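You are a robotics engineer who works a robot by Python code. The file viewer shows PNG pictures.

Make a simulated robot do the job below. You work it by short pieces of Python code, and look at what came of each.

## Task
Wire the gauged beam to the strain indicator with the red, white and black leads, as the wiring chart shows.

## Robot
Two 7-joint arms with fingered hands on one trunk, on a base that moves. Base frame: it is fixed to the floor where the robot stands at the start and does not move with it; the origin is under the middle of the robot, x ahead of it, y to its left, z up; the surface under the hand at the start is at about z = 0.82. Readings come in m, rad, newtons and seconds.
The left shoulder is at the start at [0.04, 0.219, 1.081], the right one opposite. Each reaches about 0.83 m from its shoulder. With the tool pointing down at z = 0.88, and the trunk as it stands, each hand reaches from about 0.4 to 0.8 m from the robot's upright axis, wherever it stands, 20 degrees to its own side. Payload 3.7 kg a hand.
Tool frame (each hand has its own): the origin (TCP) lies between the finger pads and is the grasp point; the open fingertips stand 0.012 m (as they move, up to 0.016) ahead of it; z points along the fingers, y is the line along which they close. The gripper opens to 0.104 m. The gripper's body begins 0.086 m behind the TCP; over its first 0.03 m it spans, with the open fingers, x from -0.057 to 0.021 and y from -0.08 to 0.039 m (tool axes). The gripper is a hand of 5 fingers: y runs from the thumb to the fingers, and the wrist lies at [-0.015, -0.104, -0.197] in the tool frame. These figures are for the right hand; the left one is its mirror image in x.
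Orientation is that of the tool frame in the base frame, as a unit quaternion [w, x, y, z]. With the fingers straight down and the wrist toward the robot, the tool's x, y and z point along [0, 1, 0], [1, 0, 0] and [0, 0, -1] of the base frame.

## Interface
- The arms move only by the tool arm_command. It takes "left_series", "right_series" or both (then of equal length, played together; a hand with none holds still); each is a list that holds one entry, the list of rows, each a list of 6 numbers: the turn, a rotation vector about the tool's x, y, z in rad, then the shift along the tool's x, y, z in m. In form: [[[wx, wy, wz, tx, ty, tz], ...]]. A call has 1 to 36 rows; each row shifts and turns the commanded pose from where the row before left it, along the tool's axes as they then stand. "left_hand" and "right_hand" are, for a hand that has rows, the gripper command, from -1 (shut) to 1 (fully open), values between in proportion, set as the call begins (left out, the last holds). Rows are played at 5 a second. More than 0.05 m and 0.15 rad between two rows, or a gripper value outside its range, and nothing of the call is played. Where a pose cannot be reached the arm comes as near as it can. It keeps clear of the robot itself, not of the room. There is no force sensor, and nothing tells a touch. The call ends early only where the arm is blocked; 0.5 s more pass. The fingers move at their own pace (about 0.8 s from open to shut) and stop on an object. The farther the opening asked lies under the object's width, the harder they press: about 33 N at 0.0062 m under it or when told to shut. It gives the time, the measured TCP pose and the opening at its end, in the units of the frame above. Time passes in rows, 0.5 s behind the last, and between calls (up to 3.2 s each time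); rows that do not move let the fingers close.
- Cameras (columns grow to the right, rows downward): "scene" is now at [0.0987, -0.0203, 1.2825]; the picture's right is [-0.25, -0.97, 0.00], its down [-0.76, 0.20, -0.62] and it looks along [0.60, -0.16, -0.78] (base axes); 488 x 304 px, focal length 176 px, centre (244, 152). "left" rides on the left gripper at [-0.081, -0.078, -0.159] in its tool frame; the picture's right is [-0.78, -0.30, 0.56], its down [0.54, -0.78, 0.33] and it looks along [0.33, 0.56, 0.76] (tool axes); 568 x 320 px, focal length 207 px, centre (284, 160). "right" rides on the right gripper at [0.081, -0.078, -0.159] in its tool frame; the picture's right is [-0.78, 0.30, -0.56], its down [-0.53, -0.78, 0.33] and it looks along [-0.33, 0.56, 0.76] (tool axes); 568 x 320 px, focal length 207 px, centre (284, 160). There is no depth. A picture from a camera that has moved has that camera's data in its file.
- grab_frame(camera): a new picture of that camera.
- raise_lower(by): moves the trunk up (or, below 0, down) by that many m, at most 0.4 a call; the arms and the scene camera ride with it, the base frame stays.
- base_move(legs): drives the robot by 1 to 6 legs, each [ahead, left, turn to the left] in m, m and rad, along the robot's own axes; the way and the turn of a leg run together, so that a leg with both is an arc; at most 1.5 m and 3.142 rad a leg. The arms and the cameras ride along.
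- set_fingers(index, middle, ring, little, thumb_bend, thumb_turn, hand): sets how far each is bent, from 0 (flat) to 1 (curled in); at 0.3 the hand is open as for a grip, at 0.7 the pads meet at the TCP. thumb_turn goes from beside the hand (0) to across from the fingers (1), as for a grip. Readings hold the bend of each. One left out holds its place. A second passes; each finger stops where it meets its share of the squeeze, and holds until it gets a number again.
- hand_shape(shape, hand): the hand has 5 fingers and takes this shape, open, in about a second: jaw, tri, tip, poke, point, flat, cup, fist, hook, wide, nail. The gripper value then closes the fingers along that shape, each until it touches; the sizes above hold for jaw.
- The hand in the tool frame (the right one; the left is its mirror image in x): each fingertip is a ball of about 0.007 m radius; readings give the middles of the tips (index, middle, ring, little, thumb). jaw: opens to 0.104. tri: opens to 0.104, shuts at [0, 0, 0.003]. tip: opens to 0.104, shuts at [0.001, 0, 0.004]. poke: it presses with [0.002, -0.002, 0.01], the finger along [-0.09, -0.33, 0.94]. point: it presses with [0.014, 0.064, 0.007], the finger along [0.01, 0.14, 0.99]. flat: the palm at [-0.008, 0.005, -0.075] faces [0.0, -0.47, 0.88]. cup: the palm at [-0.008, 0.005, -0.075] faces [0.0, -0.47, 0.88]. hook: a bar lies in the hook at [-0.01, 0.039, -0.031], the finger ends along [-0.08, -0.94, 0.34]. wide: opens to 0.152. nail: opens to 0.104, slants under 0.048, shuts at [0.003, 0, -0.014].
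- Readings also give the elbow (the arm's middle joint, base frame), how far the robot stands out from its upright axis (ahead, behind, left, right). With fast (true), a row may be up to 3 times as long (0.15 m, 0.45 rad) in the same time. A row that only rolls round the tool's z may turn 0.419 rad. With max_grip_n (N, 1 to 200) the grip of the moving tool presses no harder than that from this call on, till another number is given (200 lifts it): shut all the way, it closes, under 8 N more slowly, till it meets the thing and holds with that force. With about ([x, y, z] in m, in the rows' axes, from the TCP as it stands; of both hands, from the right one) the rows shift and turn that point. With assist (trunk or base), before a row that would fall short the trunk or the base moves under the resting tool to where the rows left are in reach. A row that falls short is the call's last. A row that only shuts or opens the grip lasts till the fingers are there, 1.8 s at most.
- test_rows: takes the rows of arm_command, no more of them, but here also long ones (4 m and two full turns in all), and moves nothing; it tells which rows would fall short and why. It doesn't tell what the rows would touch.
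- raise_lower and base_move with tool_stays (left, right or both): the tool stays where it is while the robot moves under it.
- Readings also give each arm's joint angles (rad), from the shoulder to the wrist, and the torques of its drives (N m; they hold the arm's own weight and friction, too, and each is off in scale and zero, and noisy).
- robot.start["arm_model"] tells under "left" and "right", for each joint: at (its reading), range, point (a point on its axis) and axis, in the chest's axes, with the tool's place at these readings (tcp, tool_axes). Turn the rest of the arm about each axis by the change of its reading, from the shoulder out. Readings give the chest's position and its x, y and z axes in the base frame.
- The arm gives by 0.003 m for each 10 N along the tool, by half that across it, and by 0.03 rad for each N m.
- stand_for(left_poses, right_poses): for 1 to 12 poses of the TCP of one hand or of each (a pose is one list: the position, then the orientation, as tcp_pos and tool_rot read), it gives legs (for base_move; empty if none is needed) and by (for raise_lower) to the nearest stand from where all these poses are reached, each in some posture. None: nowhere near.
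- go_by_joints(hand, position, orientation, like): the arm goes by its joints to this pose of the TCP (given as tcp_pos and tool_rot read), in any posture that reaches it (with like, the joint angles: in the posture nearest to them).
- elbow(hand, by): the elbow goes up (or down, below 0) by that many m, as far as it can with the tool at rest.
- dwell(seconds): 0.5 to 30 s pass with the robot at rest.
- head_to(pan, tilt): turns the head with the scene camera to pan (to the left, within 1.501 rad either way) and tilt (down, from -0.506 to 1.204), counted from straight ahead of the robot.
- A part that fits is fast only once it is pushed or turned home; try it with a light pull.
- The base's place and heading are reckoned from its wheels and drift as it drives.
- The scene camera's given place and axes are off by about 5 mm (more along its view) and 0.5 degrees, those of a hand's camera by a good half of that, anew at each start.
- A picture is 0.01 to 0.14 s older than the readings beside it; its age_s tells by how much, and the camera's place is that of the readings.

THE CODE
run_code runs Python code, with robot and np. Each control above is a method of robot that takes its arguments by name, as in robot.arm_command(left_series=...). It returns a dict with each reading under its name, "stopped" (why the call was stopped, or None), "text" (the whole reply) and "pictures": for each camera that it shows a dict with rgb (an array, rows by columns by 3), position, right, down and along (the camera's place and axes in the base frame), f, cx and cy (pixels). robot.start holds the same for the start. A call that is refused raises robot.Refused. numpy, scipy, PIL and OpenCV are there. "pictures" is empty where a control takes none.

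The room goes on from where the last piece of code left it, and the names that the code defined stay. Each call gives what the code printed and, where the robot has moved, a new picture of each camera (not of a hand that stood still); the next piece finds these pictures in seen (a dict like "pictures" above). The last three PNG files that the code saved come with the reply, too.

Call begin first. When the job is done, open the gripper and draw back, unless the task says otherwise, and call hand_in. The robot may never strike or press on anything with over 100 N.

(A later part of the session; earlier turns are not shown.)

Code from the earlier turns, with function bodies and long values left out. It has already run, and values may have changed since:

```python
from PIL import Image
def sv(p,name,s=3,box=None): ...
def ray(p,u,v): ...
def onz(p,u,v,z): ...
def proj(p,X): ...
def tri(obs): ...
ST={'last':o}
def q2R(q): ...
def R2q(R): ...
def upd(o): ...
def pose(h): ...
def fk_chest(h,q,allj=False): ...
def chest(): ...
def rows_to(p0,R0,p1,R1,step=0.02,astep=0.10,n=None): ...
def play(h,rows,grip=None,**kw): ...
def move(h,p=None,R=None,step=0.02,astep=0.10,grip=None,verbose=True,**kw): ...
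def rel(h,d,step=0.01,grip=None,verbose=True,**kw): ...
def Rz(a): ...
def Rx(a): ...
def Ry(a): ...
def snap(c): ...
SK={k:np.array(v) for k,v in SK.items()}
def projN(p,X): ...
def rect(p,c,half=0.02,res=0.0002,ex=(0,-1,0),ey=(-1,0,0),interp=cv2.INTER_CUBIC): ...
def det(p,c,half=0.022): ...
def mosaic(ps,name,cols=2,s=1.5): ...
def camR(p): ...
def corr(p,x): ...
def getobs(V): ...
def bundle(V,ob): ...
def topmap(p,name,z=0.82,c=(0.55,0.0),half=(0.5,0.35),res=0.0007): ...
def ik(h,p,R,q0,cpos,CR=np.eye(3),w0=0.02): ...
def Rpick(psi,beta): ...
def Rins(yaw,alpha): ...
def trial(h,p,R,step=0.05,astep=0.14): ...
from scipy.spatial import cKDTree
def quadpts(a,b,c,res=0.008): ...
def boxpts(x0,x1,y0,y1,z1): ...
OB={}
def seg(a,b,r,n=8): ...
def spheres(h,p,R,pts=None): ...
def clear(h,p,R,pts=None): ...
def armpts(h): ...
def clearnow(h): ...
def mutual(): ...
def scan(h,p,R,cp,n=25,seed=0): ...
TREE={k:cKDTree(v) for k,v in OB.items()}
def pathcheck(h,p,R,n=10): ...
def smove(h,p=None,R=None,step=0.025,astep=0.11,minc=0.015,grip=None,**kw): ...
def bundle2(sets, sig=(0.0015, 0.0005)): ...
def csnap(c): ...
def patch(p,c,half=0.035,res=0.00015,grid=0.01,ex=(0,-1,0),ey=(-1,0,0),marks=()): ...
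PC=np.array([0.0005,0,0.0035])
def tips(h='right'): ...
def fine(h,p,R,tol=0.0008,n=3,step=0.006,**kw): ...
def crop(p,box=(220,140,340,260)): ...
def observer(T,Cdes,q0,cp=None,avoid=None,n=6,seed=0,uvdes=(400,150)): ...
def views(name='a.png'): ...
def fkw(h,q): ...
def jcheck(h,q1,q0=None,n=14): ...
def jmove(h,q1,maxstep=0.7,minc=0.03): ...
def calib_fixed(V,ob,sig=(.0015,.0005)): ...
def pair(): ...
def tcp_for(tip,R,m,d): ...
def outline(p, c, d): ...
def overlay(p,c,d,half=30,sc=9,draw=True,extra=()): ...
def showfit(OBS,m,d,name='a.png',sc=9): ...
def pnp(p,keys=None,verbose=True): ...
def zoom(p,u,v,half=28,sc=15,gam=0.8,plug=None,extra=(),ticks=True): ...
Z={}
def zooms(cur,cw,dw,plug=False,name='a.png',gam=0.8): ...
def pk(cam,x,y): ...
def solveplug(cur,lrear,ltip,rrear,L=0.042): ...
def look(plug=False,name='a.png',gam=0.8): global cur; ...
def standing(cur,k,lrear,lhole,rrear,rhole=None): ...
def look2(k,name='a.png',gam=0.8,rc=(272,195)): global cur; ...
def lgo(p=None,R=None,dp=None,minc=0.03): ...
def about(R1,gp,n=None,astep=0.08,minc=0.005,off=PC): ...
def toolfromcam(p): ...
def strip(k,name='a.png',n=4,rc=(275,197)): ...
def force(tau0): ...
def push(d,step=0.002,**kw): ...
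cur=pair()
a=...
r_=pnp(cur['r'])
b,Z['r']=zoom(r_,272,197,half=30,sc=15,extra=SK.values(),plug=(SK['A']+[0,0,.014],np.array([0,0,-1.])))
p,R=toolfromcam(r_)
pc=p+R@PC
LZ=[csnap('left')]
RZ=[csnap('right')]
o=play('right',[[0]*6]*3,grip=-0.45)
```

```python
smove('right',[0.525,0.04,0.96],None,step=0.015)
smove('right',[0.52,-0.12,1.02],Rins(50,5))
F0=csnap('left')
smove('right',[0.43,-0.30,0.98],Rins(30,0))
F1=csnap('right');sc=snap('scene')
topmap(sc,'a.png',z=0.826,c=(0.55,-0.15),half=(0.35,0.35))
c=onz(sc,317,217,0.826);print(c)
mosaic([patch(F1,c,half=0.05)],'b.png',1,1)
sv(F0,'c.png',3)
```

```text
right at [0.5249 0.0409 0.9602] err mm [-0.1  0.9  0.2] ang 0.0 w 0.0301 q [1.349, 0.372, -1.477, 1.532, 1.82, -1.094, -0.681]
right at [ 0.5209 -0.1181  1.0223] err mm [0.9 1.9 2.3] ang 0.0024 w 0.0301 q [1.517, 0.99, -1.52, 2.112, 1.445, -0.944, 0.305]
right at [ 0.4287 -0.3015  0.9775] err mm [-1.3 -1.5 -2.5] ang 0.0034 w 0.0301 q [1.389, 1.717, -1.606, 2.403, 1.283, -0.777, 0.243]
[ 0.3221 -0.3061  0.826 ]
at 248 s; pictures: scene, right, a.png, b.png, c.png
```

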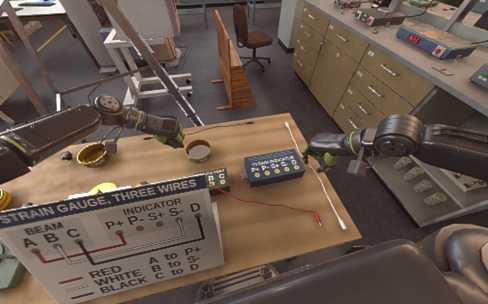

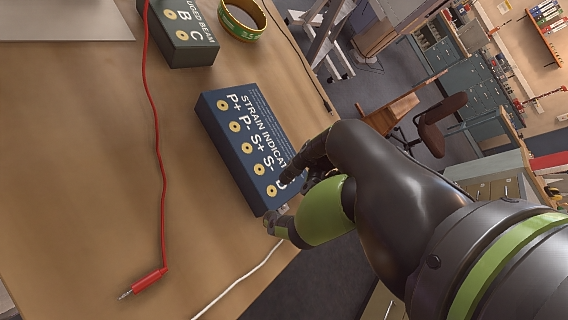

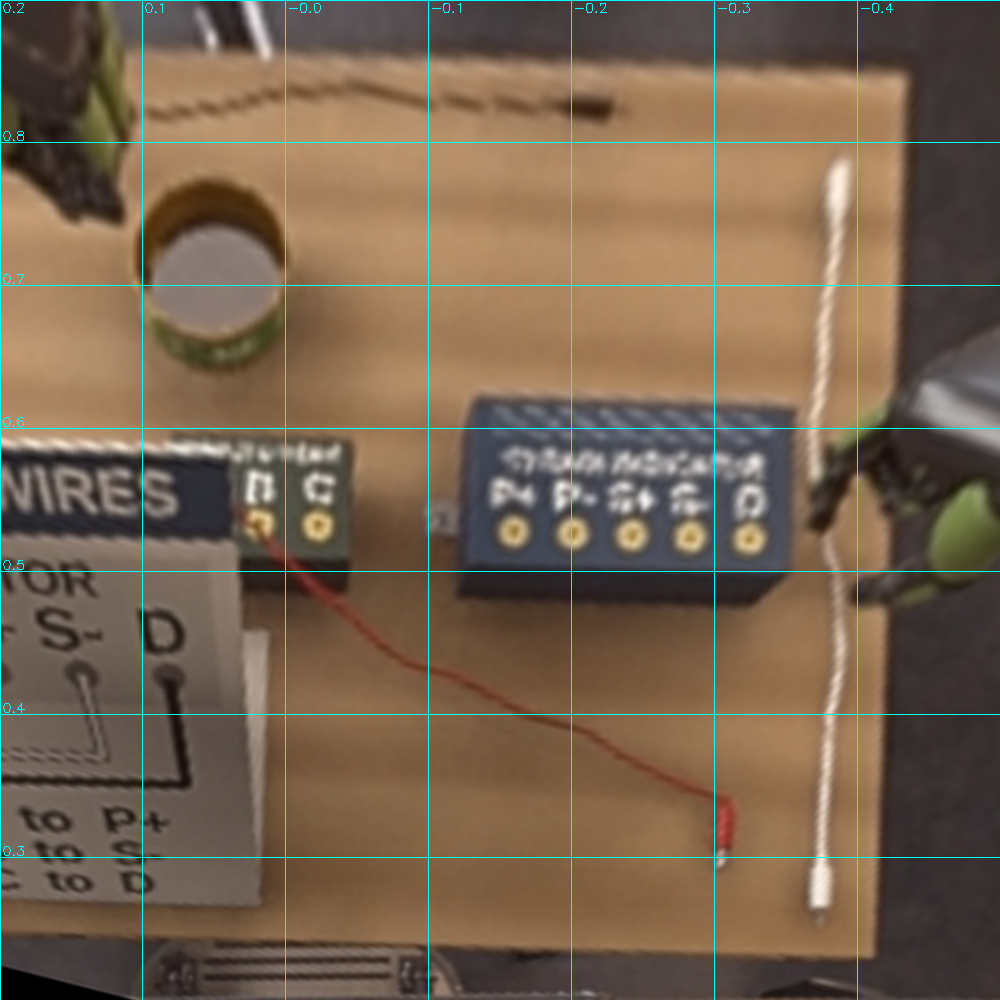

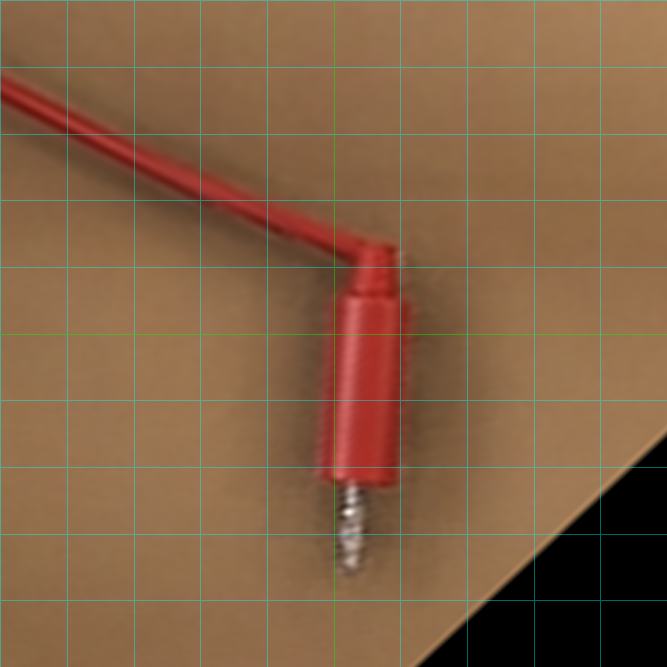

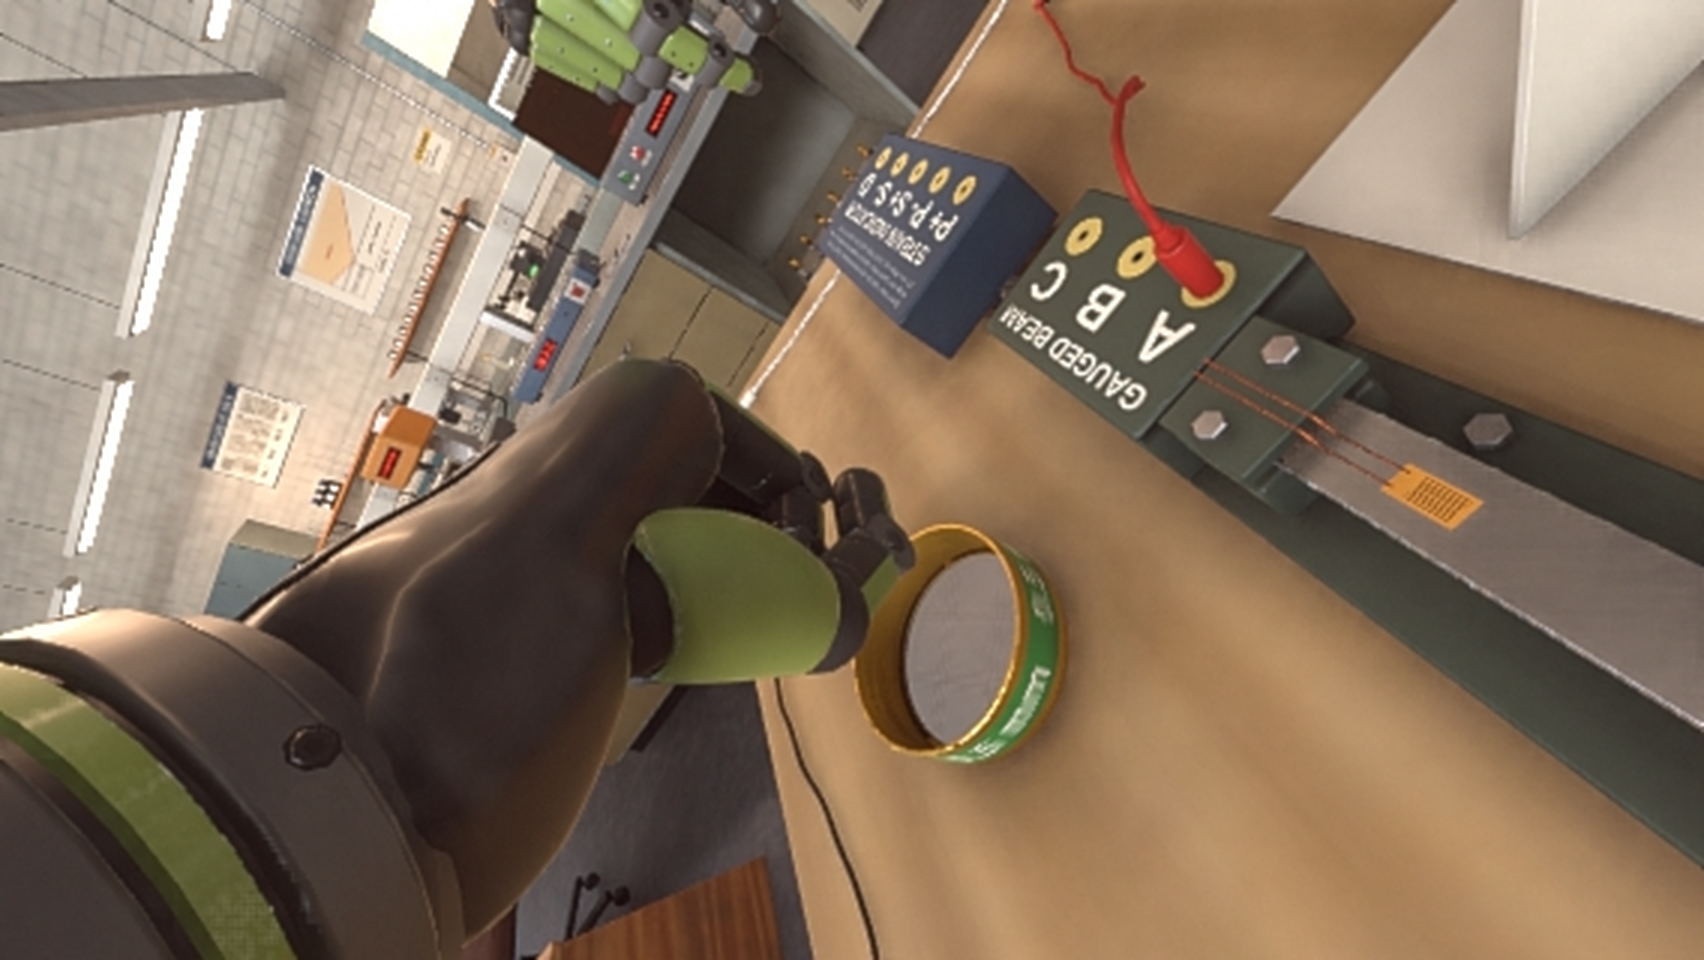

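```python
G=np.array([0.315,-0.310,0.828]);qn=np.array(ST['last']['right_joint angles'])
for cp in ([0.1,0,1.2],[0.0,0,1.2],[0.0,0,1.12],[-0.1,0,1.2],[0.0,0.1,1.2]):
    print(cp)
    for nm,GG,R in [('direct35',G,Rpick(176,35)),('b0 yaw-94',G,Rpick(176,0)),('b0 yaw86',G,Rpick(-4,0)),('b0 yaw160',G,Rpick(70,0)),('-90,40',G+[0.06,0,0],Rpick(-90,40)),('-110,40',G+[0.06,0,0],Rpick(-110,40)),('-60,40',G+[0.06,0,0],Rpick(-60,40))]:
        out=[a for a in scan('right',GG-R@PC,R,cp,10) if a[0][5]<0.3]
        if out:
            q,pts,mg=out[0];print('  %-10s mg %.2f'%(nm,mg),np.round(q,2),'elb',np.round(pts[3],2),{k:v[0] for k,v in clear('right',GG-R@PC,R,pts).items() if v[0]<0.05})
        else: print('  ',nm,'none')
```

```text
[0.1, 0, 1.2]
   direct35 none
  b0 yaw-94  mg 0.02 [ 1.31  1.   -2.17  2.48  0.91 -1.87 -2.98] elb [ 0.31 -0.48  1.14] {'table': 0.034}
  b0 yaw86   mg 0.33 [-0.6   0.79  0.43  2.18  1.51 -1.52 -1.31] elb [ 0.03 -0.45  1.01] {'table': 0.034}
  b0 yaw160  mg 0.39 [ 0.54  1.27 -1.02  2.08  1.69 -1.62 -2.07] elb [ 0.2  -0.52  1.11] {'table': 0.034}
  -90,40     mg 0.02 [-0.58 -0.38  0.06  2.45 -0.64 -0.96 -0.51] elb [-0.01 -0.1   0.94] {'table': 0.031}
   -110,40 none
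   -60,40 none
[0.0, 0, 1.2]
   direct35 none
  b0 yaw-94  mg 0.02 [ 0.   -0.38  0.19  2.19 -1.05 -1.78  1.  ] elb [ 0.06 -0.1   0.91] {'table': 0.034}
  b0 yaw86   mg 0.60 [-0.13  0.98 -0.    1.92  1.58 -1.41 -1.24] elb [ 0.03 -0.48  1.02] {'table': 0.034}
  b0 yaw160  mg 0.17 [ 0.71  1.01 -0.98  1.72  1.67 -1.84 -2.15] elb [ 0.16 -0.48  1.07] {'table': 0.034}
  -90,40     mg 0.02 [-0.19 -0.38  0.13  2.21 -0.69 -1.08 -0.57] elb [ 0.   -0.1   0.91] {'table': 0.031}
  -110,40    mg 0.02 [-0.06 -0.38  0.07  2.06 -1.04 -1.28 -0.17] elb [ 0.04 -0.1   0.91] {'ind': 0.048, 'table': 0.031}
  -60,40     mg 0.02 [-0.23 -0.38  0.41  2.32  0.1  -1.1  -1.38] elb [-0.01 -0.11  0.91] {'table': 0.031}
[0.0, 0, 1.12]
   direct35 none
  b0 yaw-94  mg 0.02 [ 0.18 -0.38  0.16  2.32 -1.21 -1.96  0.74] elb [ 0.11 -0.1   0.83] {'table': 0.034}
  b0 yaw86   mg 0.48 [-0.12  1.25  0.03  2.03  1.82 -1.33 -1.13] elb [ 0.05 -0.52  1.02] {'table': 0.034}
  b0 yaw160  mg 0.11 [ 0.95  1.11 -1.08  1.83  1.86 -1.9  -2.04] elb [ 0.17 -0.49  1.04] {'table': 0.034}
  -90,40     mg 0.13 [ 1.75  0.83 -2.35  2.38  0.53 -1.73  1.5 ] elb [ 0.26 -0.44  1.15] {'table': 0.031}
  -110,40    mg 0.02 [ 0.07 -0.38  0.02  2.22 -1.06 -1.49 -0.38] elb [ 0.08 -0.1   0.83] {'ind': 0.048, 'table': 0.031}
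   -60,40 none
[-0.1, 0, 1.2]
   direct35 none
   b0 yaw-94 none
  b0 yaw86   mg 0.52 [ 0.37  0.88 -0.34  1.56  1.55 -1.48 -1.29] elb [ 0.03 -0.46  1.02] {'table': 0.034}
  b0 yaw160  mg 0.12 [ 1.55 -0.28  2.16  1.24 -2.09 -1.57  2.68] elb [ 0.25 -0.15  1.18] {'table': 0.034}
  -90,40     mg 0.02 [ 1.71  0.52 -2.55  1.89  0.59 -1.35  1.61] elb [ 0.22 -0.37  1.22] {'table': 0.031}
   -110,40 none
  -60,40     mg 0.27 [ 1.52  0.96 -2.3   2.04  0.05 -1.08  1.1 ] elb [ 0.13 -0.47  1.18] {'table': 0.031}
[0.0, 0.1, 1.2]
  direct35   mg 0.02 [ 1.62 -0.38  2.33  1.66 -2.8  -0.75  1.11] elb [ 0.34 -0.01  1.2 ] {'ind': 0.025, 'table': 0.034}
  b0 yaw-94  mg 0.02 [ 1.81 -0.35  2.55  2.15 -0.21 -0.14 -1.17] elb [ 0.33 -0.02  1.26] {'table': 0.034}
  b0 yaw86   mg 0.64 [-0.23  1.2   0.04  1.65  1.84 -1.37 -1.56] elb [ 0.03 -0.41  1.08] {'table': 0.034}
  b0 yaw160  mg 0.12 [ 0.67  1.15 -0.92  1.54  1.64 -1.88 -2.46] elb [ 0.14 -0.4   1.1 ] {'table': 0.034}
  -90,40     mg 0.16 [-0.08 -0.24  0.45  2.18 -0.33 -1.1  -0.8 ] elb [ 0.03 -0.05  0.89] {'table': 0.031}
  -110,40    mg 0.02 [ 0.08 -0.38  0.46  2.06 -0.79 -1.11 -0.49] elb [ 0.08 -0.01  0.91] {'ind': 0.048, 'table': 0.031}
  -60,40     mg 0.29 [ 1.41  1.49 -2.28  2.2  -0.25 -0.87  0.98] elb [ 0.08 -0.43  1.18] {'table': 0.031}
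at 248 s; pictures: none, as the robot has not moved
```

```python
Rp=Rpick(-4,-38);Ri=Rpick(-4,52)
for nm,GG,R in [('pick',G,Rp),('ins',SK['P+']+[0,0,0.03],Ri),('ins-20',SK['P+']+[0,0,0.03],Rpick(-20,52)),('ins+20',SK['P+']+[0,0,0.03],Rpick(20,52)),('press',SK['P+']+[0,0,0.035],Rins(90,0))]:
    for q,pts,mg in [a for a in scan('right',GG-R@PC,R,[0.1,0,1.2],14) if a[0][5]<0.3][:2]:
        print('  %-10s mg %.2f'%(nm,mg),np.round(q,2),'elb',np.round(pts[3],2),{k:v for k,v in clear('right',GG-R@PC,R,pts).items() if v[0]<0.06})
trial('right',G-Rp@PC+[0,0,0.06],Rp);print(pathcheck('right',G-Rp@PC+[0,0,0.06],Rp))
ql=np.array(ST['last']['left_joint angles']);av=spheres('right',SK['P+']+[0,0,0.04],Ri)
for Cd in ([0.60,0.0,1.0],[0.66,-0.05,1.0],[0.54,0.02,1.02]):
    ob_=observer(SK['P+']+[0,0,0.02],np.array(Cd),ql,avoid=av,n=3,uvdes=(400,100))
```

```text
pick       mg 0.63 [ 1.    1.32 -1.65  1.73  2.23 -1.29 -1.2 ] elb [ 0.22 -0.52  1.15] {'ind': (0.046, 4), 'table': (0.01, 6)}
  pick       mg 0.37 [ 0.07  1.11 -0.42  1.73  1.9  -1.64 -1.01] elb [ 0.17 -0.5   1.06] {'ind': (0.046, 4), 'table': (0.01, 6)}
  ins        mg 0.12 [ 0.75  1.22 -1.42  2.39 -0.01 -0.58 -0.01] elb [ 0.23 -0.51  1.11] {'ind': (0.047, 8)}
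  ins        mg 0.12 [-0.22  0.07  0.09  2.39  0.73 -1.3  -1.72] elb [ 0.09 -0.24  0.89] {'ind': (0.047, 8)}
  ins-20     mg 0.06 [ 0.57  1.04 -1.27  2.45 -0.14 -1.01  0.1 ] elb [ 0.24 -0.48  1.06] {'ind': (0.049, 8)}
  ins-20     mg 0.06 [ 0.66  1.05 -1.37  2.45 -0.16 -1.02  0.15] elb [ 0.25 -0.48  1.07] {'ind': (0.049, 8)}
  ins+20     mg 0.31 [ 0.84  1.3  -1.39  2.2  -1.48  0.25  1.38] elb [ 0.22 -0.52  1.13] {'ind': (0.045, 8)}
  ins+20     mg 0.31 [-0.1   0.66 -0.06  2.2   1.35 -1.09 -1.84] elb [ 0.13 -0.41  0.95] {'ind': (0.045, 8)}
  press      mg 0.36 [ 0.52  0.62 -0.41  1.91  1.37 -1.64 -0.82] elb [ 0.28 -0.4   0.98] {}
every row is in reach
right fingertips at the last pose, as now bent (base frame): [[0.316, -0.288, 0.889], [0.352, -0.317, 0.924], [0.37, -0.321, 0.921], [0.383, -0.323, 0.919], [0.313, -0.333, 0.89]]
({'chart': (0.288, 7), 'beam': (0.255, 7), 'ind': (0.074, 6), 'sieve': (0.36, 7), 'stuff': (0.578, 7), 'table': (0.07, 6), 'other': (0.318, 9)}, array([ 1.2276,  1.3728, -1.8043,  1.8071,  2.2691, -1.3242, -1.145 ]))
cost 0.81 q [ 1.53  0.05 -1.86  1.11  2.67 -0.81 -2.62] tcp [ 0.587 -0.191  0.98 ] cam [ 0.589 -0.001  1.023] uv [345.  73.] dist 0.223 elb [0.46 0.21 1.2 ] {'chart': 0.055, 'beam': 0.135, 'ind': 0.123, 'sieve': 0.148, 'stuff': 0.256, 'table': 0.174}
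cost 0.81 q [ 1.53  0.05 -1.86  1.11  2.67 -0.81 -2.61] tcp [ 0.587 -0.19   0.979] cam [ 0.589 -0.001  1.023] uv [345.  73.] dist 0.223 elb [0.46 0.21 1.2 ] {'chart': 0.055, 'beam': 0.135, 'ind': 0.123, 'sieve': 0.148, 'stuff': 0.256, 'table': 0.174}
cost 2.12 q [ 1.53 -0.19 -1.86  0.75  2.67 -1.2  -2.81] tcp [ 0.569 -0.218  0.982] cam [ 0.626 -0.041  1.042] uv [345.  75.] dist 0.228 elb [0.45 0.14 1.2 ] {'chart': 0.054, 'beam': 0.163, 'ind': 0.126, 'sieve': 0.163, 'stuff': 0.283, 'table': 0.177}
cost 2.24 q [ 1.53 -0.19 -1.87  0.76  2.67 -1.16 -2.76] tcp [ 0.574 -0.22   0.979] cam [ 0.622 -0.041  1.04 ] uv [345.  70.] dist 0.225 elb [0.45 0.14 1.2 ] {'chart': 0.054, 'beam': 0.16, 'ind': 0.123, 'sieve': 0.162, 'stuff': 0.282, 'table': 0.174}
cost 0.08 q [ 1.53  0.22 -1.83  1.41  2.66 -0.53 -2.42] tcp [ 0.574 -0.171  1.   ] cam [0.537 0.019 1.026] uv [385.  92.] dist 0.223 elb [0.45 0.27 1.2 ] {'chart': 0.055, 'beam': 0.134, 'ind': 0.14, 'sieve': 0.17, 'stuff': 0.245, 'table': 0.184}
cost 0.08 q [ 1.53  0.22 -1.83  1.41  2.66 -0.53 -2.43] tcp [ 0.574 -0.171  1.   ] cam [0.537 0.019 1.026] uv [386.  92.] dist 0.223 elb [0.45 0.27 1.2 ] {'chart': 0.055, 'beam': 0.134, 'ind': 0.14, 'sieve': 0.17, 'stuff': 0.245, 'table': 0.184}
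at 248 s; pictures: scene
```

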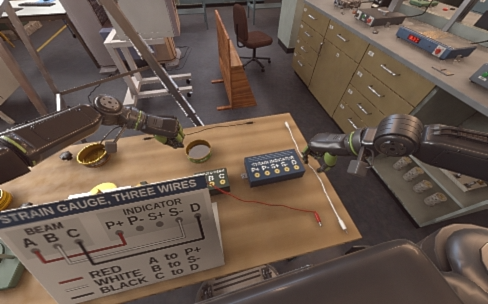

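```python
OB['plugA']=np.array([SK['A']+[0,0,z] for z in np.arange(0,0.065,0.005)]);TREE['plugA']=cKDTree(OB['plugA'])
def avoidset(lst):
    S=[spheres('right',p,R) for p,R in lst];return np.vstack([a for a,_ in S]),np.concatenate([r for _,r in S])
av=avoidset([(SK['P+']+[0,0,0.04],Rpick(15,52)),(SK['P+']+[0,0,0.04],Rins(100,5))])
ob_=observer(SK['P+']+[0,0,0.02],np.array([0.57,0.01,1.02]),ql,avoid=av,n=4,uvdes=(400,80));qO2=ob_[1]
print(jcheck('left',qO2))
```

```text
cost 0.31 q [ 1.54  0.07 -1.98  1.02  2.66 -0.62 -1.8 ] tcp [ 0.652 -0.132  0.937] cam [0.561 0.011 1.033] uv [386.  44.] dist 0.227 elb [0.46 0.22 1.2 ] {'chart': 0.055, 'beam': 0.121, 'ind': 0.104, 'sieve': 0.121, 'stuff': 0.254, 'plugA': 0.099, 'table': 0.139}
cost 0.31 q [ 1.54  0.07 -1.97  1.02  2.66 -0.61 -1.8 ] tcp [ 0.653 -0.132  0.938] cam [0.561 0.011 1.033] uv [387.  44.] dist 0.227 elb [0.46 0.22 1.2 ] {'chart': 0.055, 'beam': 0.122, 'ind': 0.105, 'sieve': 0.122, 'stuff': 0.253, 'plugA': 0.099, 'table': 0.139}
{'chart': (0.033, 16, np.float64(0.0)), 'beam': (0.119, 8, np.float64(0.0)), 'ind': (0.104, 7, np.float64(1.0)), 'sieve': (0.1, 8, np.float64(0.64)), 'stuff': (0.157, 3, np.float64(0.0)), 'plugA': (0.099, 0, np.float64(0.93)), 'table': (0.139, 8, np.float64(0.86)), 'other': (0.207, 0, np.float64(1.0))}
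at 248 s; pictures: none, as the robot has not moved
```

```python
jmove('left',qO2,maxstep=0.35,minc=0.025)
G=np.array([0.3155,-0.3105,0.828])
smove('right',G-Rp@PC+[0,0,0.05],Rp,grip=-0.5)
Y2=csnap('right')
mosaic([patch(Y2,[G[0],G[1],.826]),patch(F1,[G[0],G[1],.826])],'a.png',2,1.3)
```

```text
t 0.50 time 248.9 dq 0.06 [0.6595, -0.0251, 0.9393] [0.4428, 0.3046, 1.1833] chart 0.034
t 1.00 time 250.0 dq 0.15 [0.6533, -0.1316, 0.9355] [0.4525, 0.2272, 1.1905] chart 0.043
right at [ 0.3187 -0.3149  0.8845] err mm [ 0.7 -4.2  4. ] ang 0.0027 w 0.0235 q [1.178, 1.361, -1.775, 1.782, 2.258, -1.314, -1.166]
at 253 s; pictures: scene, right, left, a.png
```

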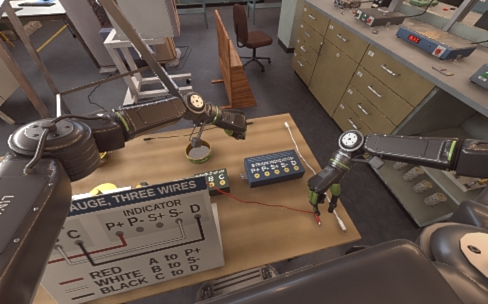

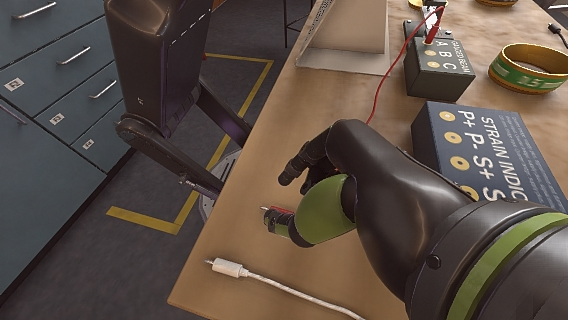

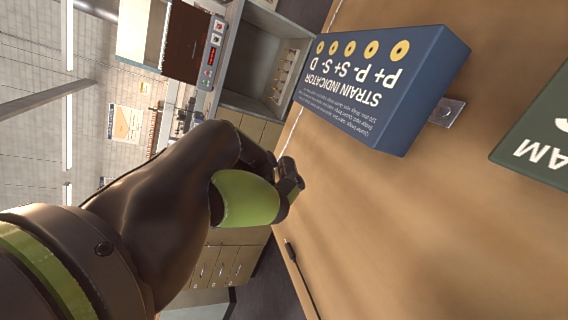

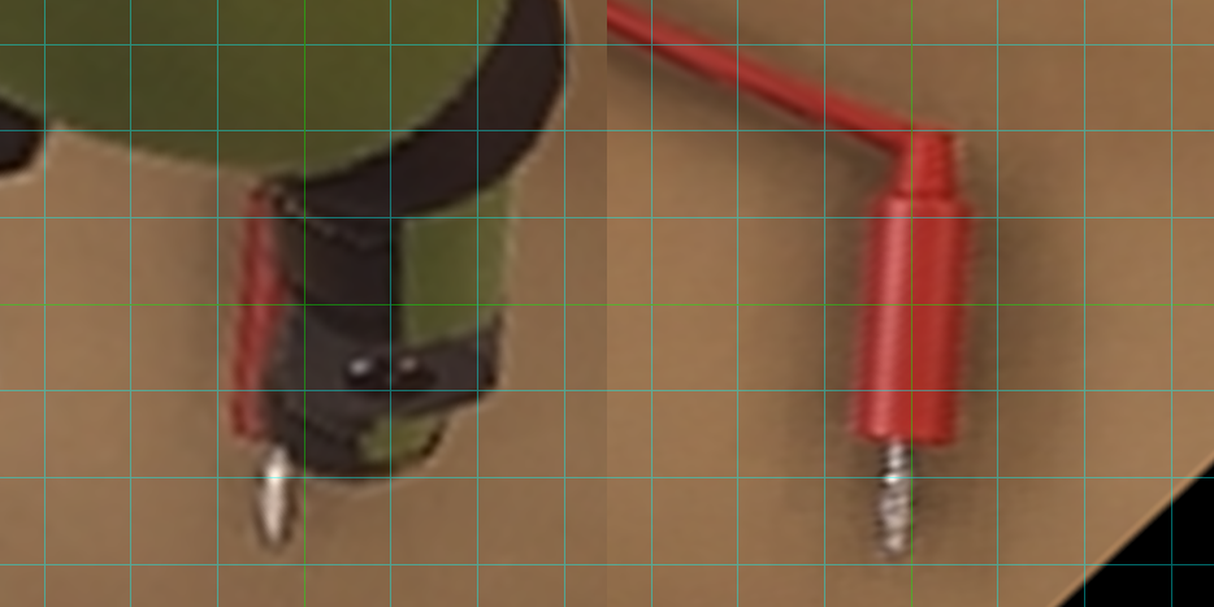

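```python
def touch(zpinch=0.8335,nmax=7,thr=3.5):
    p,R=pose('right');dz=zpinch-(p+R@PC)[2]
    rel('right',[0,0,dz],step=0.004,verbose=False)
    tau0=np.array(ST['last']['right_joint torques'])
    for i in range(nmax):
        rel('right',[0,0,-0.0015],verbose=False);F=force(tau0);p,R=pose('right')
        print('  touch',i,'pinch',p+R@PC,'F',np.round(F,1))
        if F[2]<-thr: break
G=np.array([0.316,-0.3097,0.828])
smove('right',G-Rp@PC+[0,0,0.015],Rp,step=0.012)
fine('right',G-Rp@PC+[0,0,0.012],Rp,tol=0.0012,n=2)
touch()
Y3=csnap('right');print(tips())
mosaic([crop(Y3,(240,160,320,240)),patch(Y3,[G[0],G[1],.826],res=0.0008)],'a.png',2,8)
```

```text
right at [ 0.3175 -0.309   0.8426] err mm [-1.   0.9 -2.9] ang 0.0043 w 0.0235 q [1.182, 1.286, -1.888, 1.714, 2.281, -1.225, -1.239]
   near: {'table': (0.022, 6)}
right fine at [ 0.319  -0.3091  0.8417] err mm [ 0.5  0.8 -0.8] ang 0.0061 w 0.0235
  touch 0 pinch [ 0.3155 -0.3086  0.8315] F [ 0.5  0.3 -0.3]
  touch 1 pinch [ 0.3157 -0.3084  0.8305] F [ 0.   0.7 -0.8]
  touch 2 pinch [ 0.3155 -0.3079  0.83  ] F [ 0.2  0.3 -2. ]
  touch 3 pinch [ 0.3157 -0.3066  0.8296] F [ 0.6  0.6 -3.1]
  touch 4 pinch [ 0.3162 -0.3068  0.8291] F [ 0.4  0.4 -8.3]
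(array([ 0.3177, -0.2881,  0.8283]), array([ 0.3143, -0.3266,  0.8301]))
at 258 s; pictures: scene, right, a.png
```

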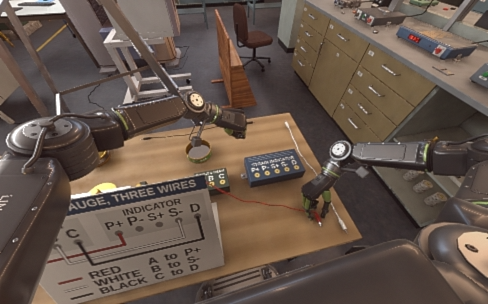

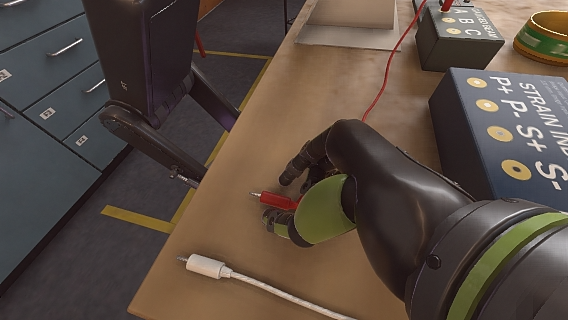

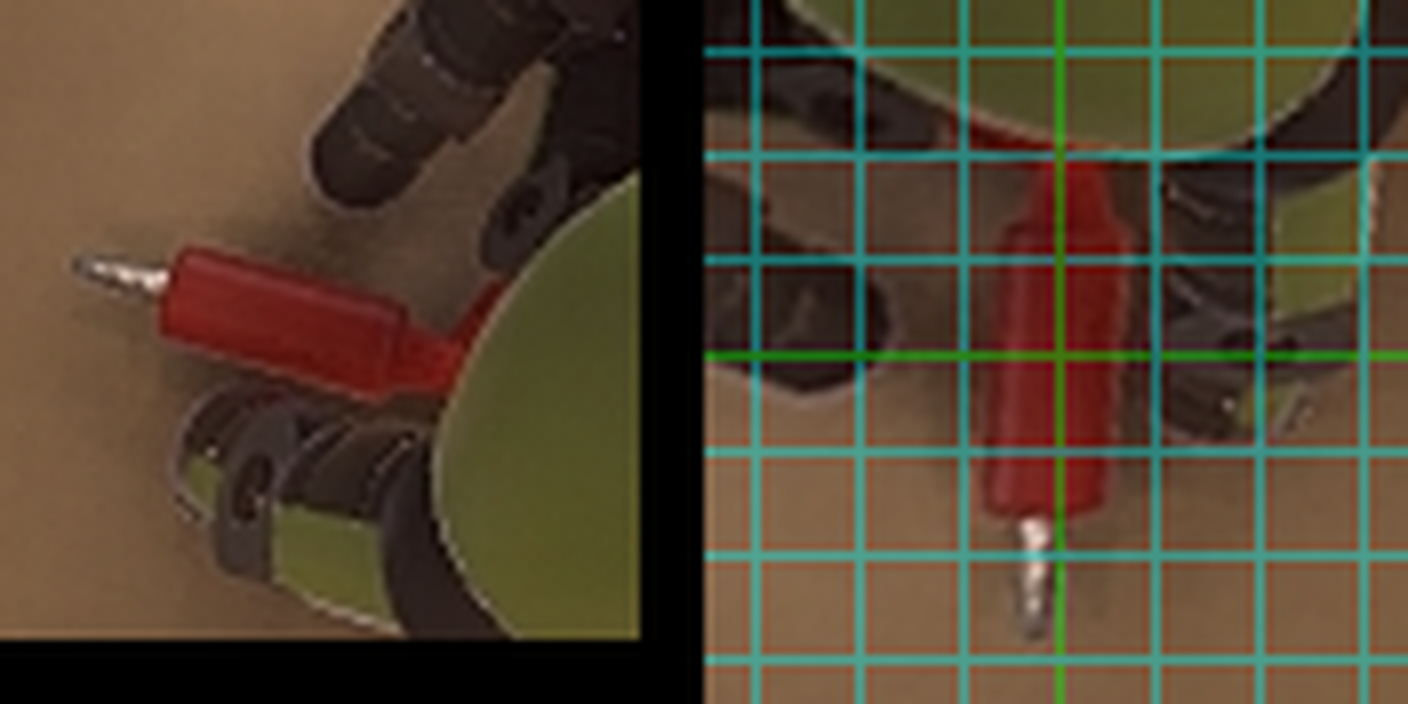

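```python
rel('right',[0,-0.0025,0.0015])
o=play('right',[[0]*6]*14,grip=-1,max_grip_n=4.5);print(o['time'],o['right_grip_width'],o['right_fingertips'][0],o['right_fingertips'][4])
ims=[csnap('right')]
o=rel('right',[0.002,0.003,0.018],step=0.005);ims.append(csnap('right'));print(o['time'],o['right_fingertips'][0],o['right_fingertips'][4])
BX2=(240,170,310,230)
mosaic([crop(Y3,BX2)]+[crop(p,BX2) for p in ims],'a.png',3,8)
```

```text
right at [ 0.3187 -0.3101  0.8323] moved mm [-0.1 -3.1  0.8] w 0.0285
262.8 0.0123 [0.001, 0.0106, 0.0041] [0.0008, -0.0118, 0.0021]
right at [ 0.3221 -0.3065  0.8481] moved mm [ 3.4  3.6 17.8] w 0.0133
264.0 [0.0011, 0.0106, 0.0032] [0.0008, -0.0106, 0.0025]
at 264 s; pictures: scene, right, a.png
```

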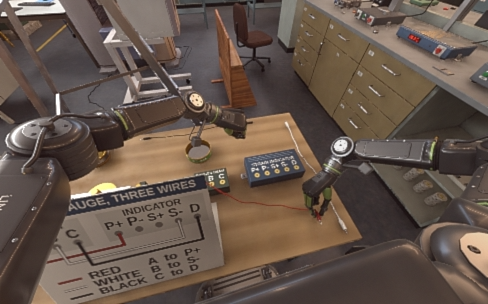

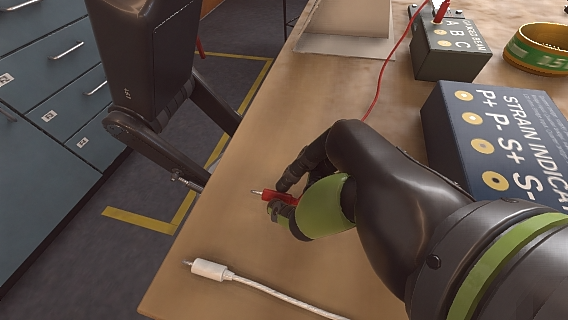

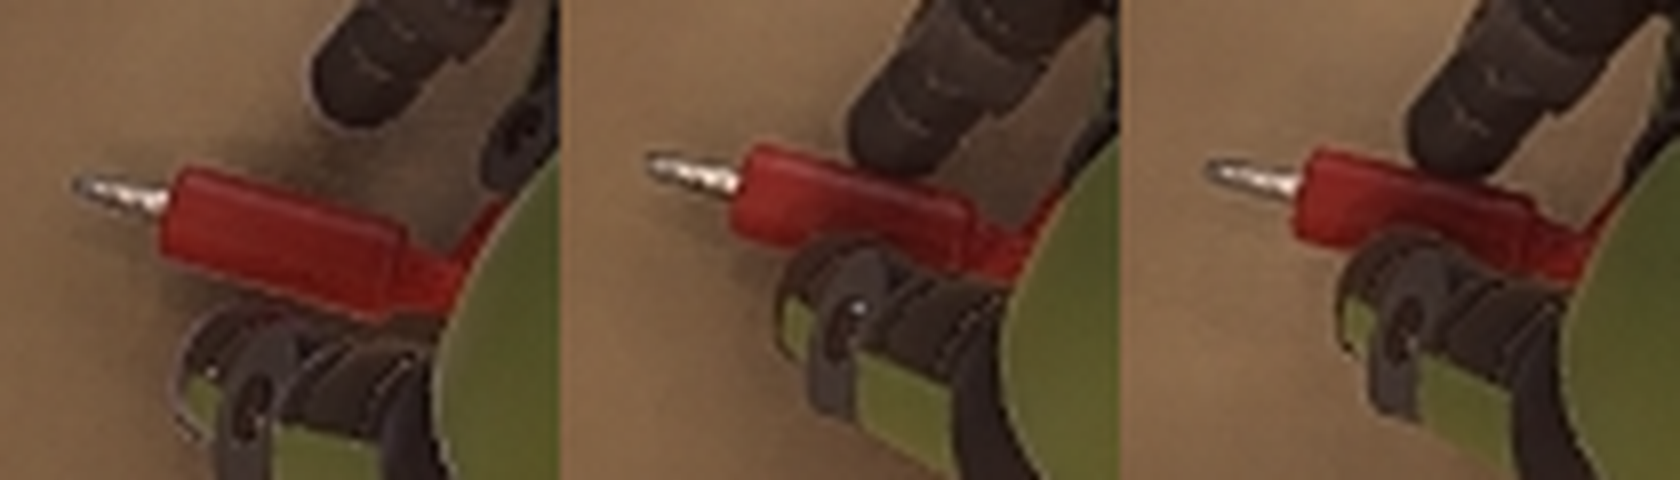

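```python
a=np.radians(52);dT=np.array([np.sin(a),0,np.cos(a)]);lat=np.array([-np.cos(a),0,np.sin(a)]);mT=PC+0.002*dT+0.003*lat
Ri=Rpick(15,52)
ok=smove('right',[0.36,-0.28,0.93],Rpick(5,-20),step=0.022,astep=0.1)
ok=ok and smove('right',[0.45,-0.21,0.95],Rpick(15,20),step=0.022,astep=0.1)
ok=ok and smove('right',tcp_for(SK['P+']+[0,0,0.016],Ri,mT,dT),Ri,step=0.018,astep=0.09)
def zooms(cur,cw,dw,plug=False,name='a.png',gam=0.8):
    a,Z['l']=zoom(cur['l'],*proj(cur['l'],cw+dw*0.012),half=30,sc=15,gam=gam,plug=(cw,dw) if plug else None,extra=SK.values())
    b,Z['r']=zoom(cur['r'],*proj(cur['r'],cw+dw*0.014),half=36,sc=12,gam=gam,plug=(cw,dw) if plug else None,extra=SK.values())
    B=np.zeros((900,900,3),'u1');B[:864,:864]=b
    Image.fromarray(np.hstack([a,B])).save(name)
look()
```

```text
right at [ 0.3569 -0.2809  0.9308] err mm [-3.1 -0.9  0.8] ang 0.008 w 0.0133 q [1.349, 1.396, -1.703, 2.004, 2.143, -1.26, -1.141]
right at [ 0.4499 -0.2106  0.948 ] err mm [-0.1 -0.6 -2. ] ang 0.0071 w 0.0133 q [1.365, 1.356, -1.655, 2.194, 1.864, -0.787, -1.347]
right at [ 0.4946 -0.1542  0.9189] err mm [1.6 1.6 0.1] ang 0.0024 w 0.0107 q [0.988, 1.288, -1.6, 2.238, 0.965, -0.168, -1.033]
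pnp ['P+', 'S+', 'S-', 'D'] [-1.3 -2.3  0.  -0.8  0.8  0.6]
pnp ['P-', 'S+'] [-1.1  0.2  0.   0.2  0.5 -1.5]
predicted tip [ 0.4998 -0.1528  0.8863]
at 270 s; pictures: scene, right, a.png
```

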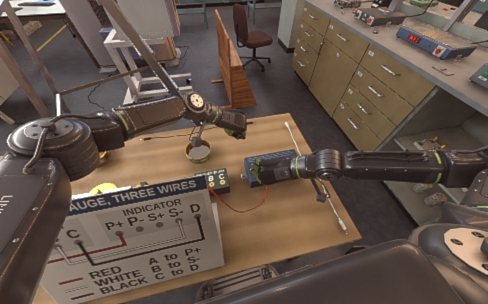

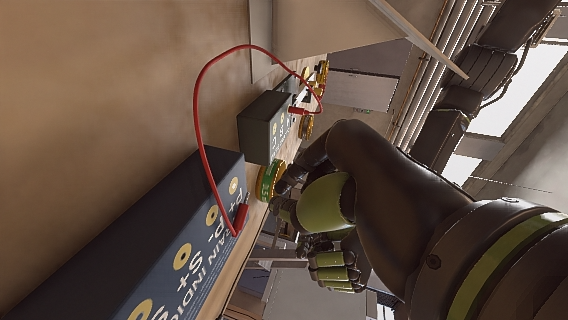

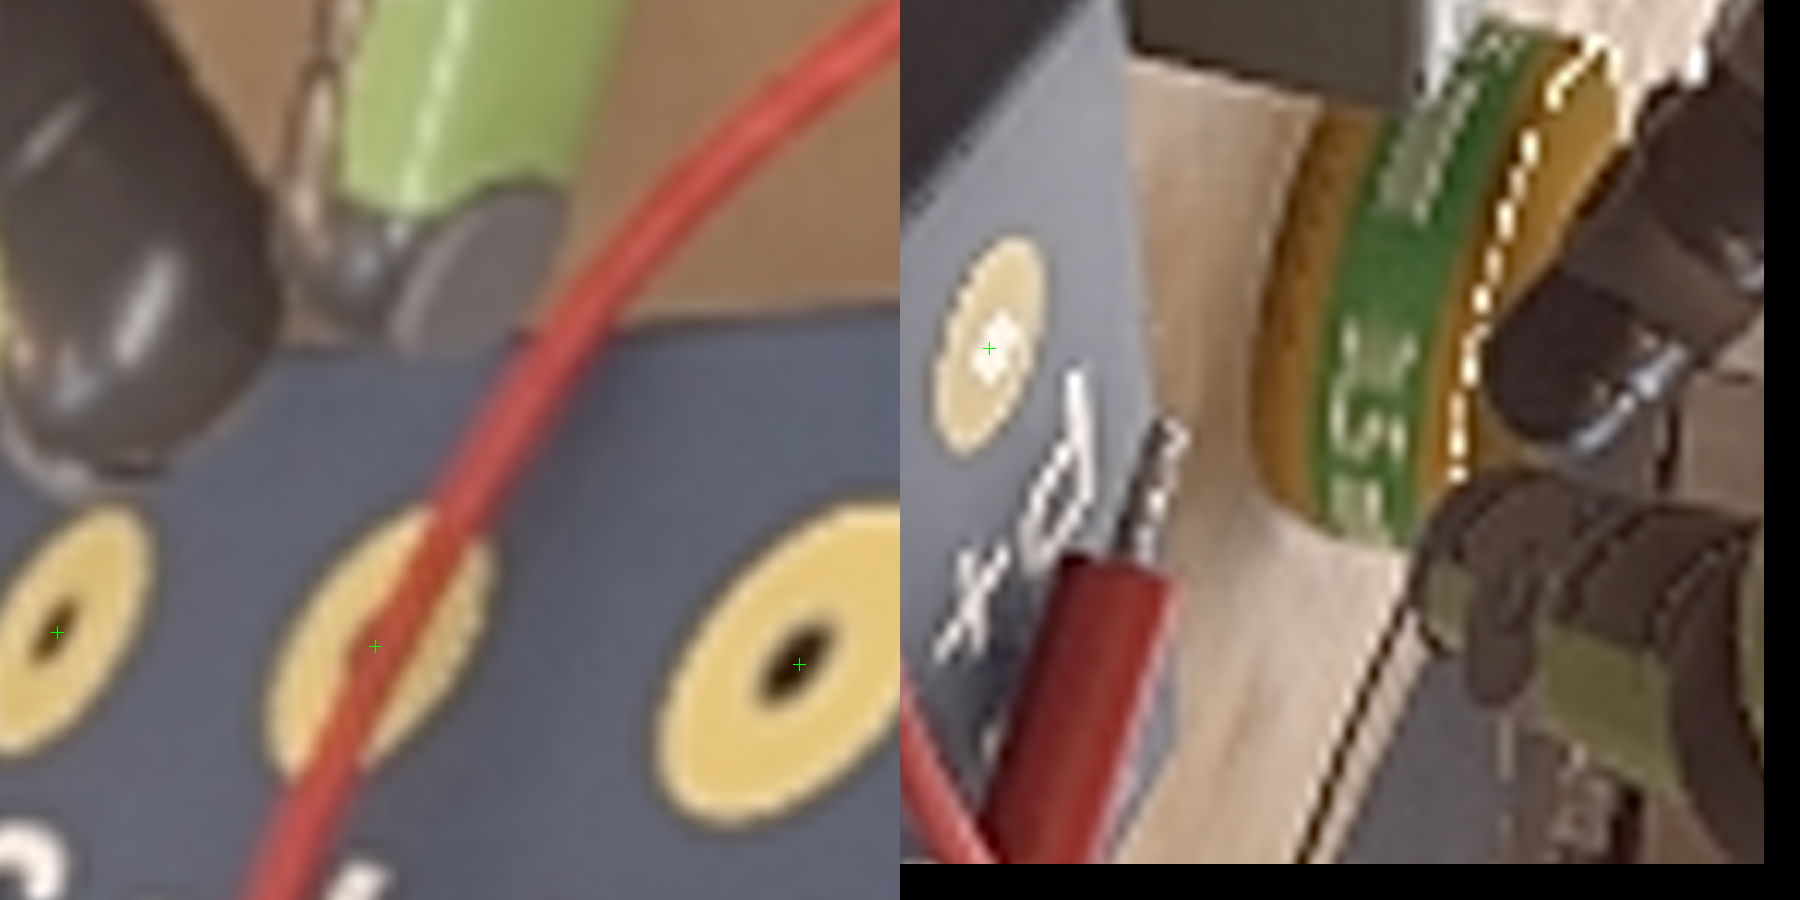

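```python
o=upd(robot.dwell(seconds=1.5));print(o['right_grip_width'],o['right_fingertips'])
l_=csnap('left');r_=csnap('right')
sv(l_,'a.png',4,(290,0,500,170));sv(r_,'b.png',4,(150,30,350,280))
```

```text
0.0 [[0.0008, 0.006, 0.0035], [-0.0077, -0.0028, -0.0563], [-0.0249, -0.0065, -0.063], [-0.037, -0.006, -0.0676], [0.0003, -0.0055, 0.0031]]
at 271 s; pictures: scene, a.png, b.png
```

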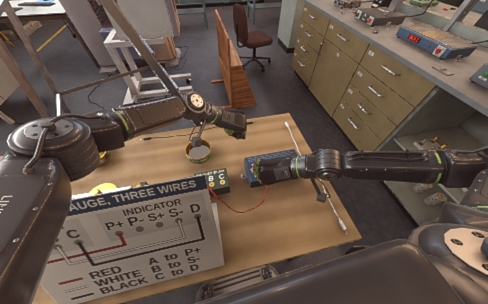

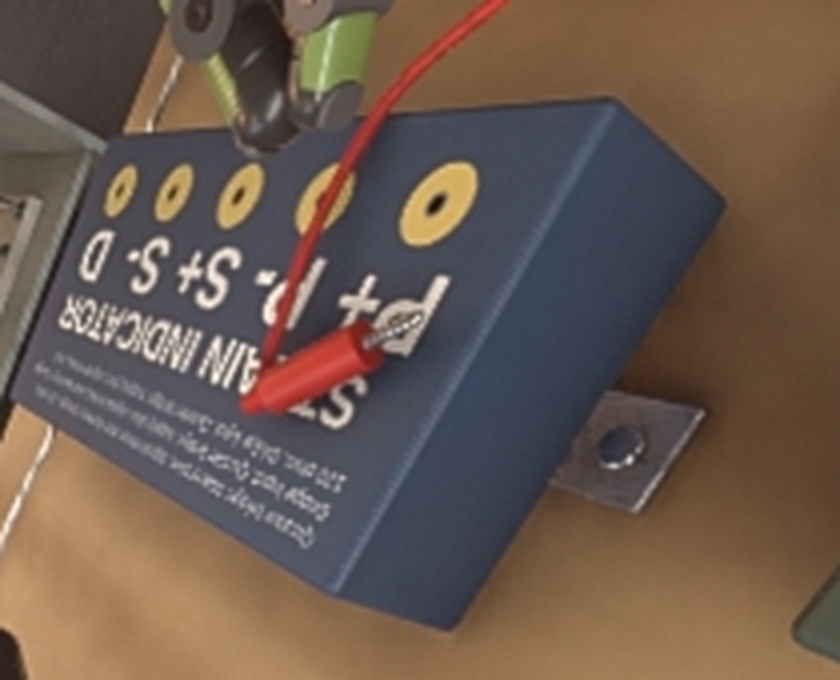

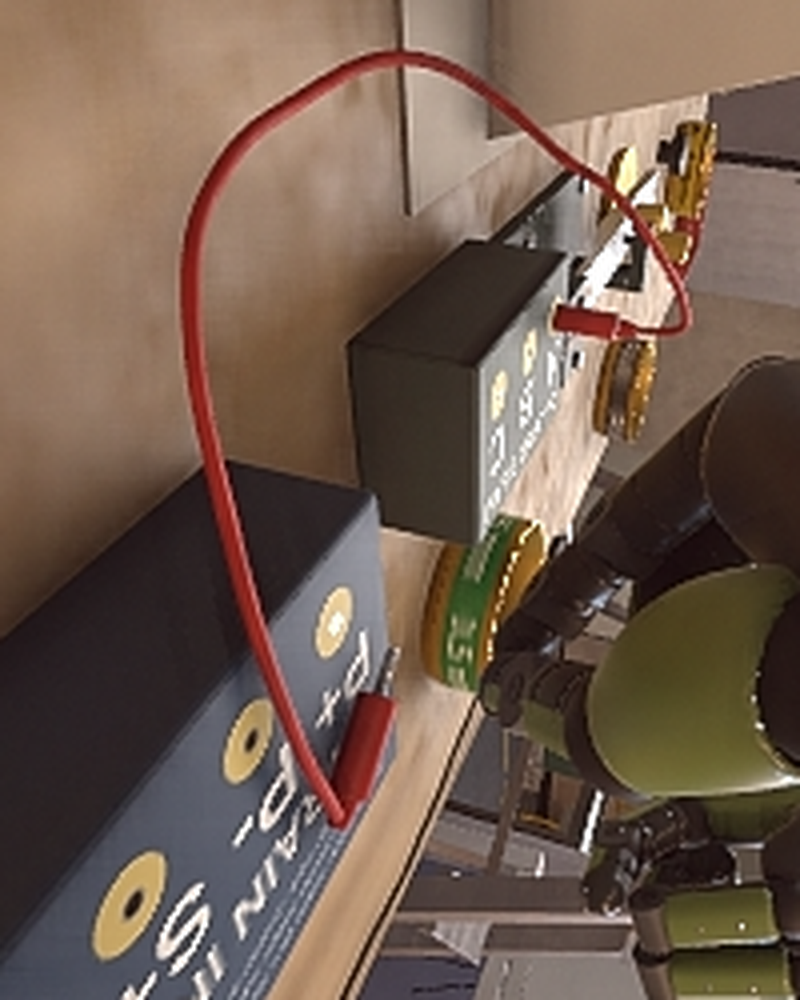

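```python
o=play('right',[[0]*6]*2,grip=-0.5)
c=onz(l_,290+315/4,367/4,0.876);print(c)
rel('right',[0,-0.01,0.03],step=0.015)
smove('right',[c[0]-0.005,c[1]-0.01,0.93],Rins(35,0))
Y2=pnp(csnap('right'));l_=pnp(csnap('left'))
mosaic([patch(Y2,c),patch(l_,c)],'a.png',2,1.5)
```

```text
[ 0.537  -0.1599  0.876 ]
right at [ 0.4941 -0.1639  0.9507] moved mm [ 0.4 -9.3 29.8] w 0.0279
right at [ 0.5332 -0.1706  0.9292] err mm [ 1.2 -0.7 -0.8] ang 0.0047 w 0.0279 q [0.949, 1.035, -1.19, 2.131, 0.932, -1.005, 0.503]
pnp ['B', 'C', 'P+', 'S+', 'S-'] [-2.9  2.2  0.4  0.3 -0.8 -0.6]
pnp ['P+', 'S+'] [-1.6 -2.4 -0.1 -0.8  0.9  0.6]
at 278 s; pictures: scene, right, a.png
```

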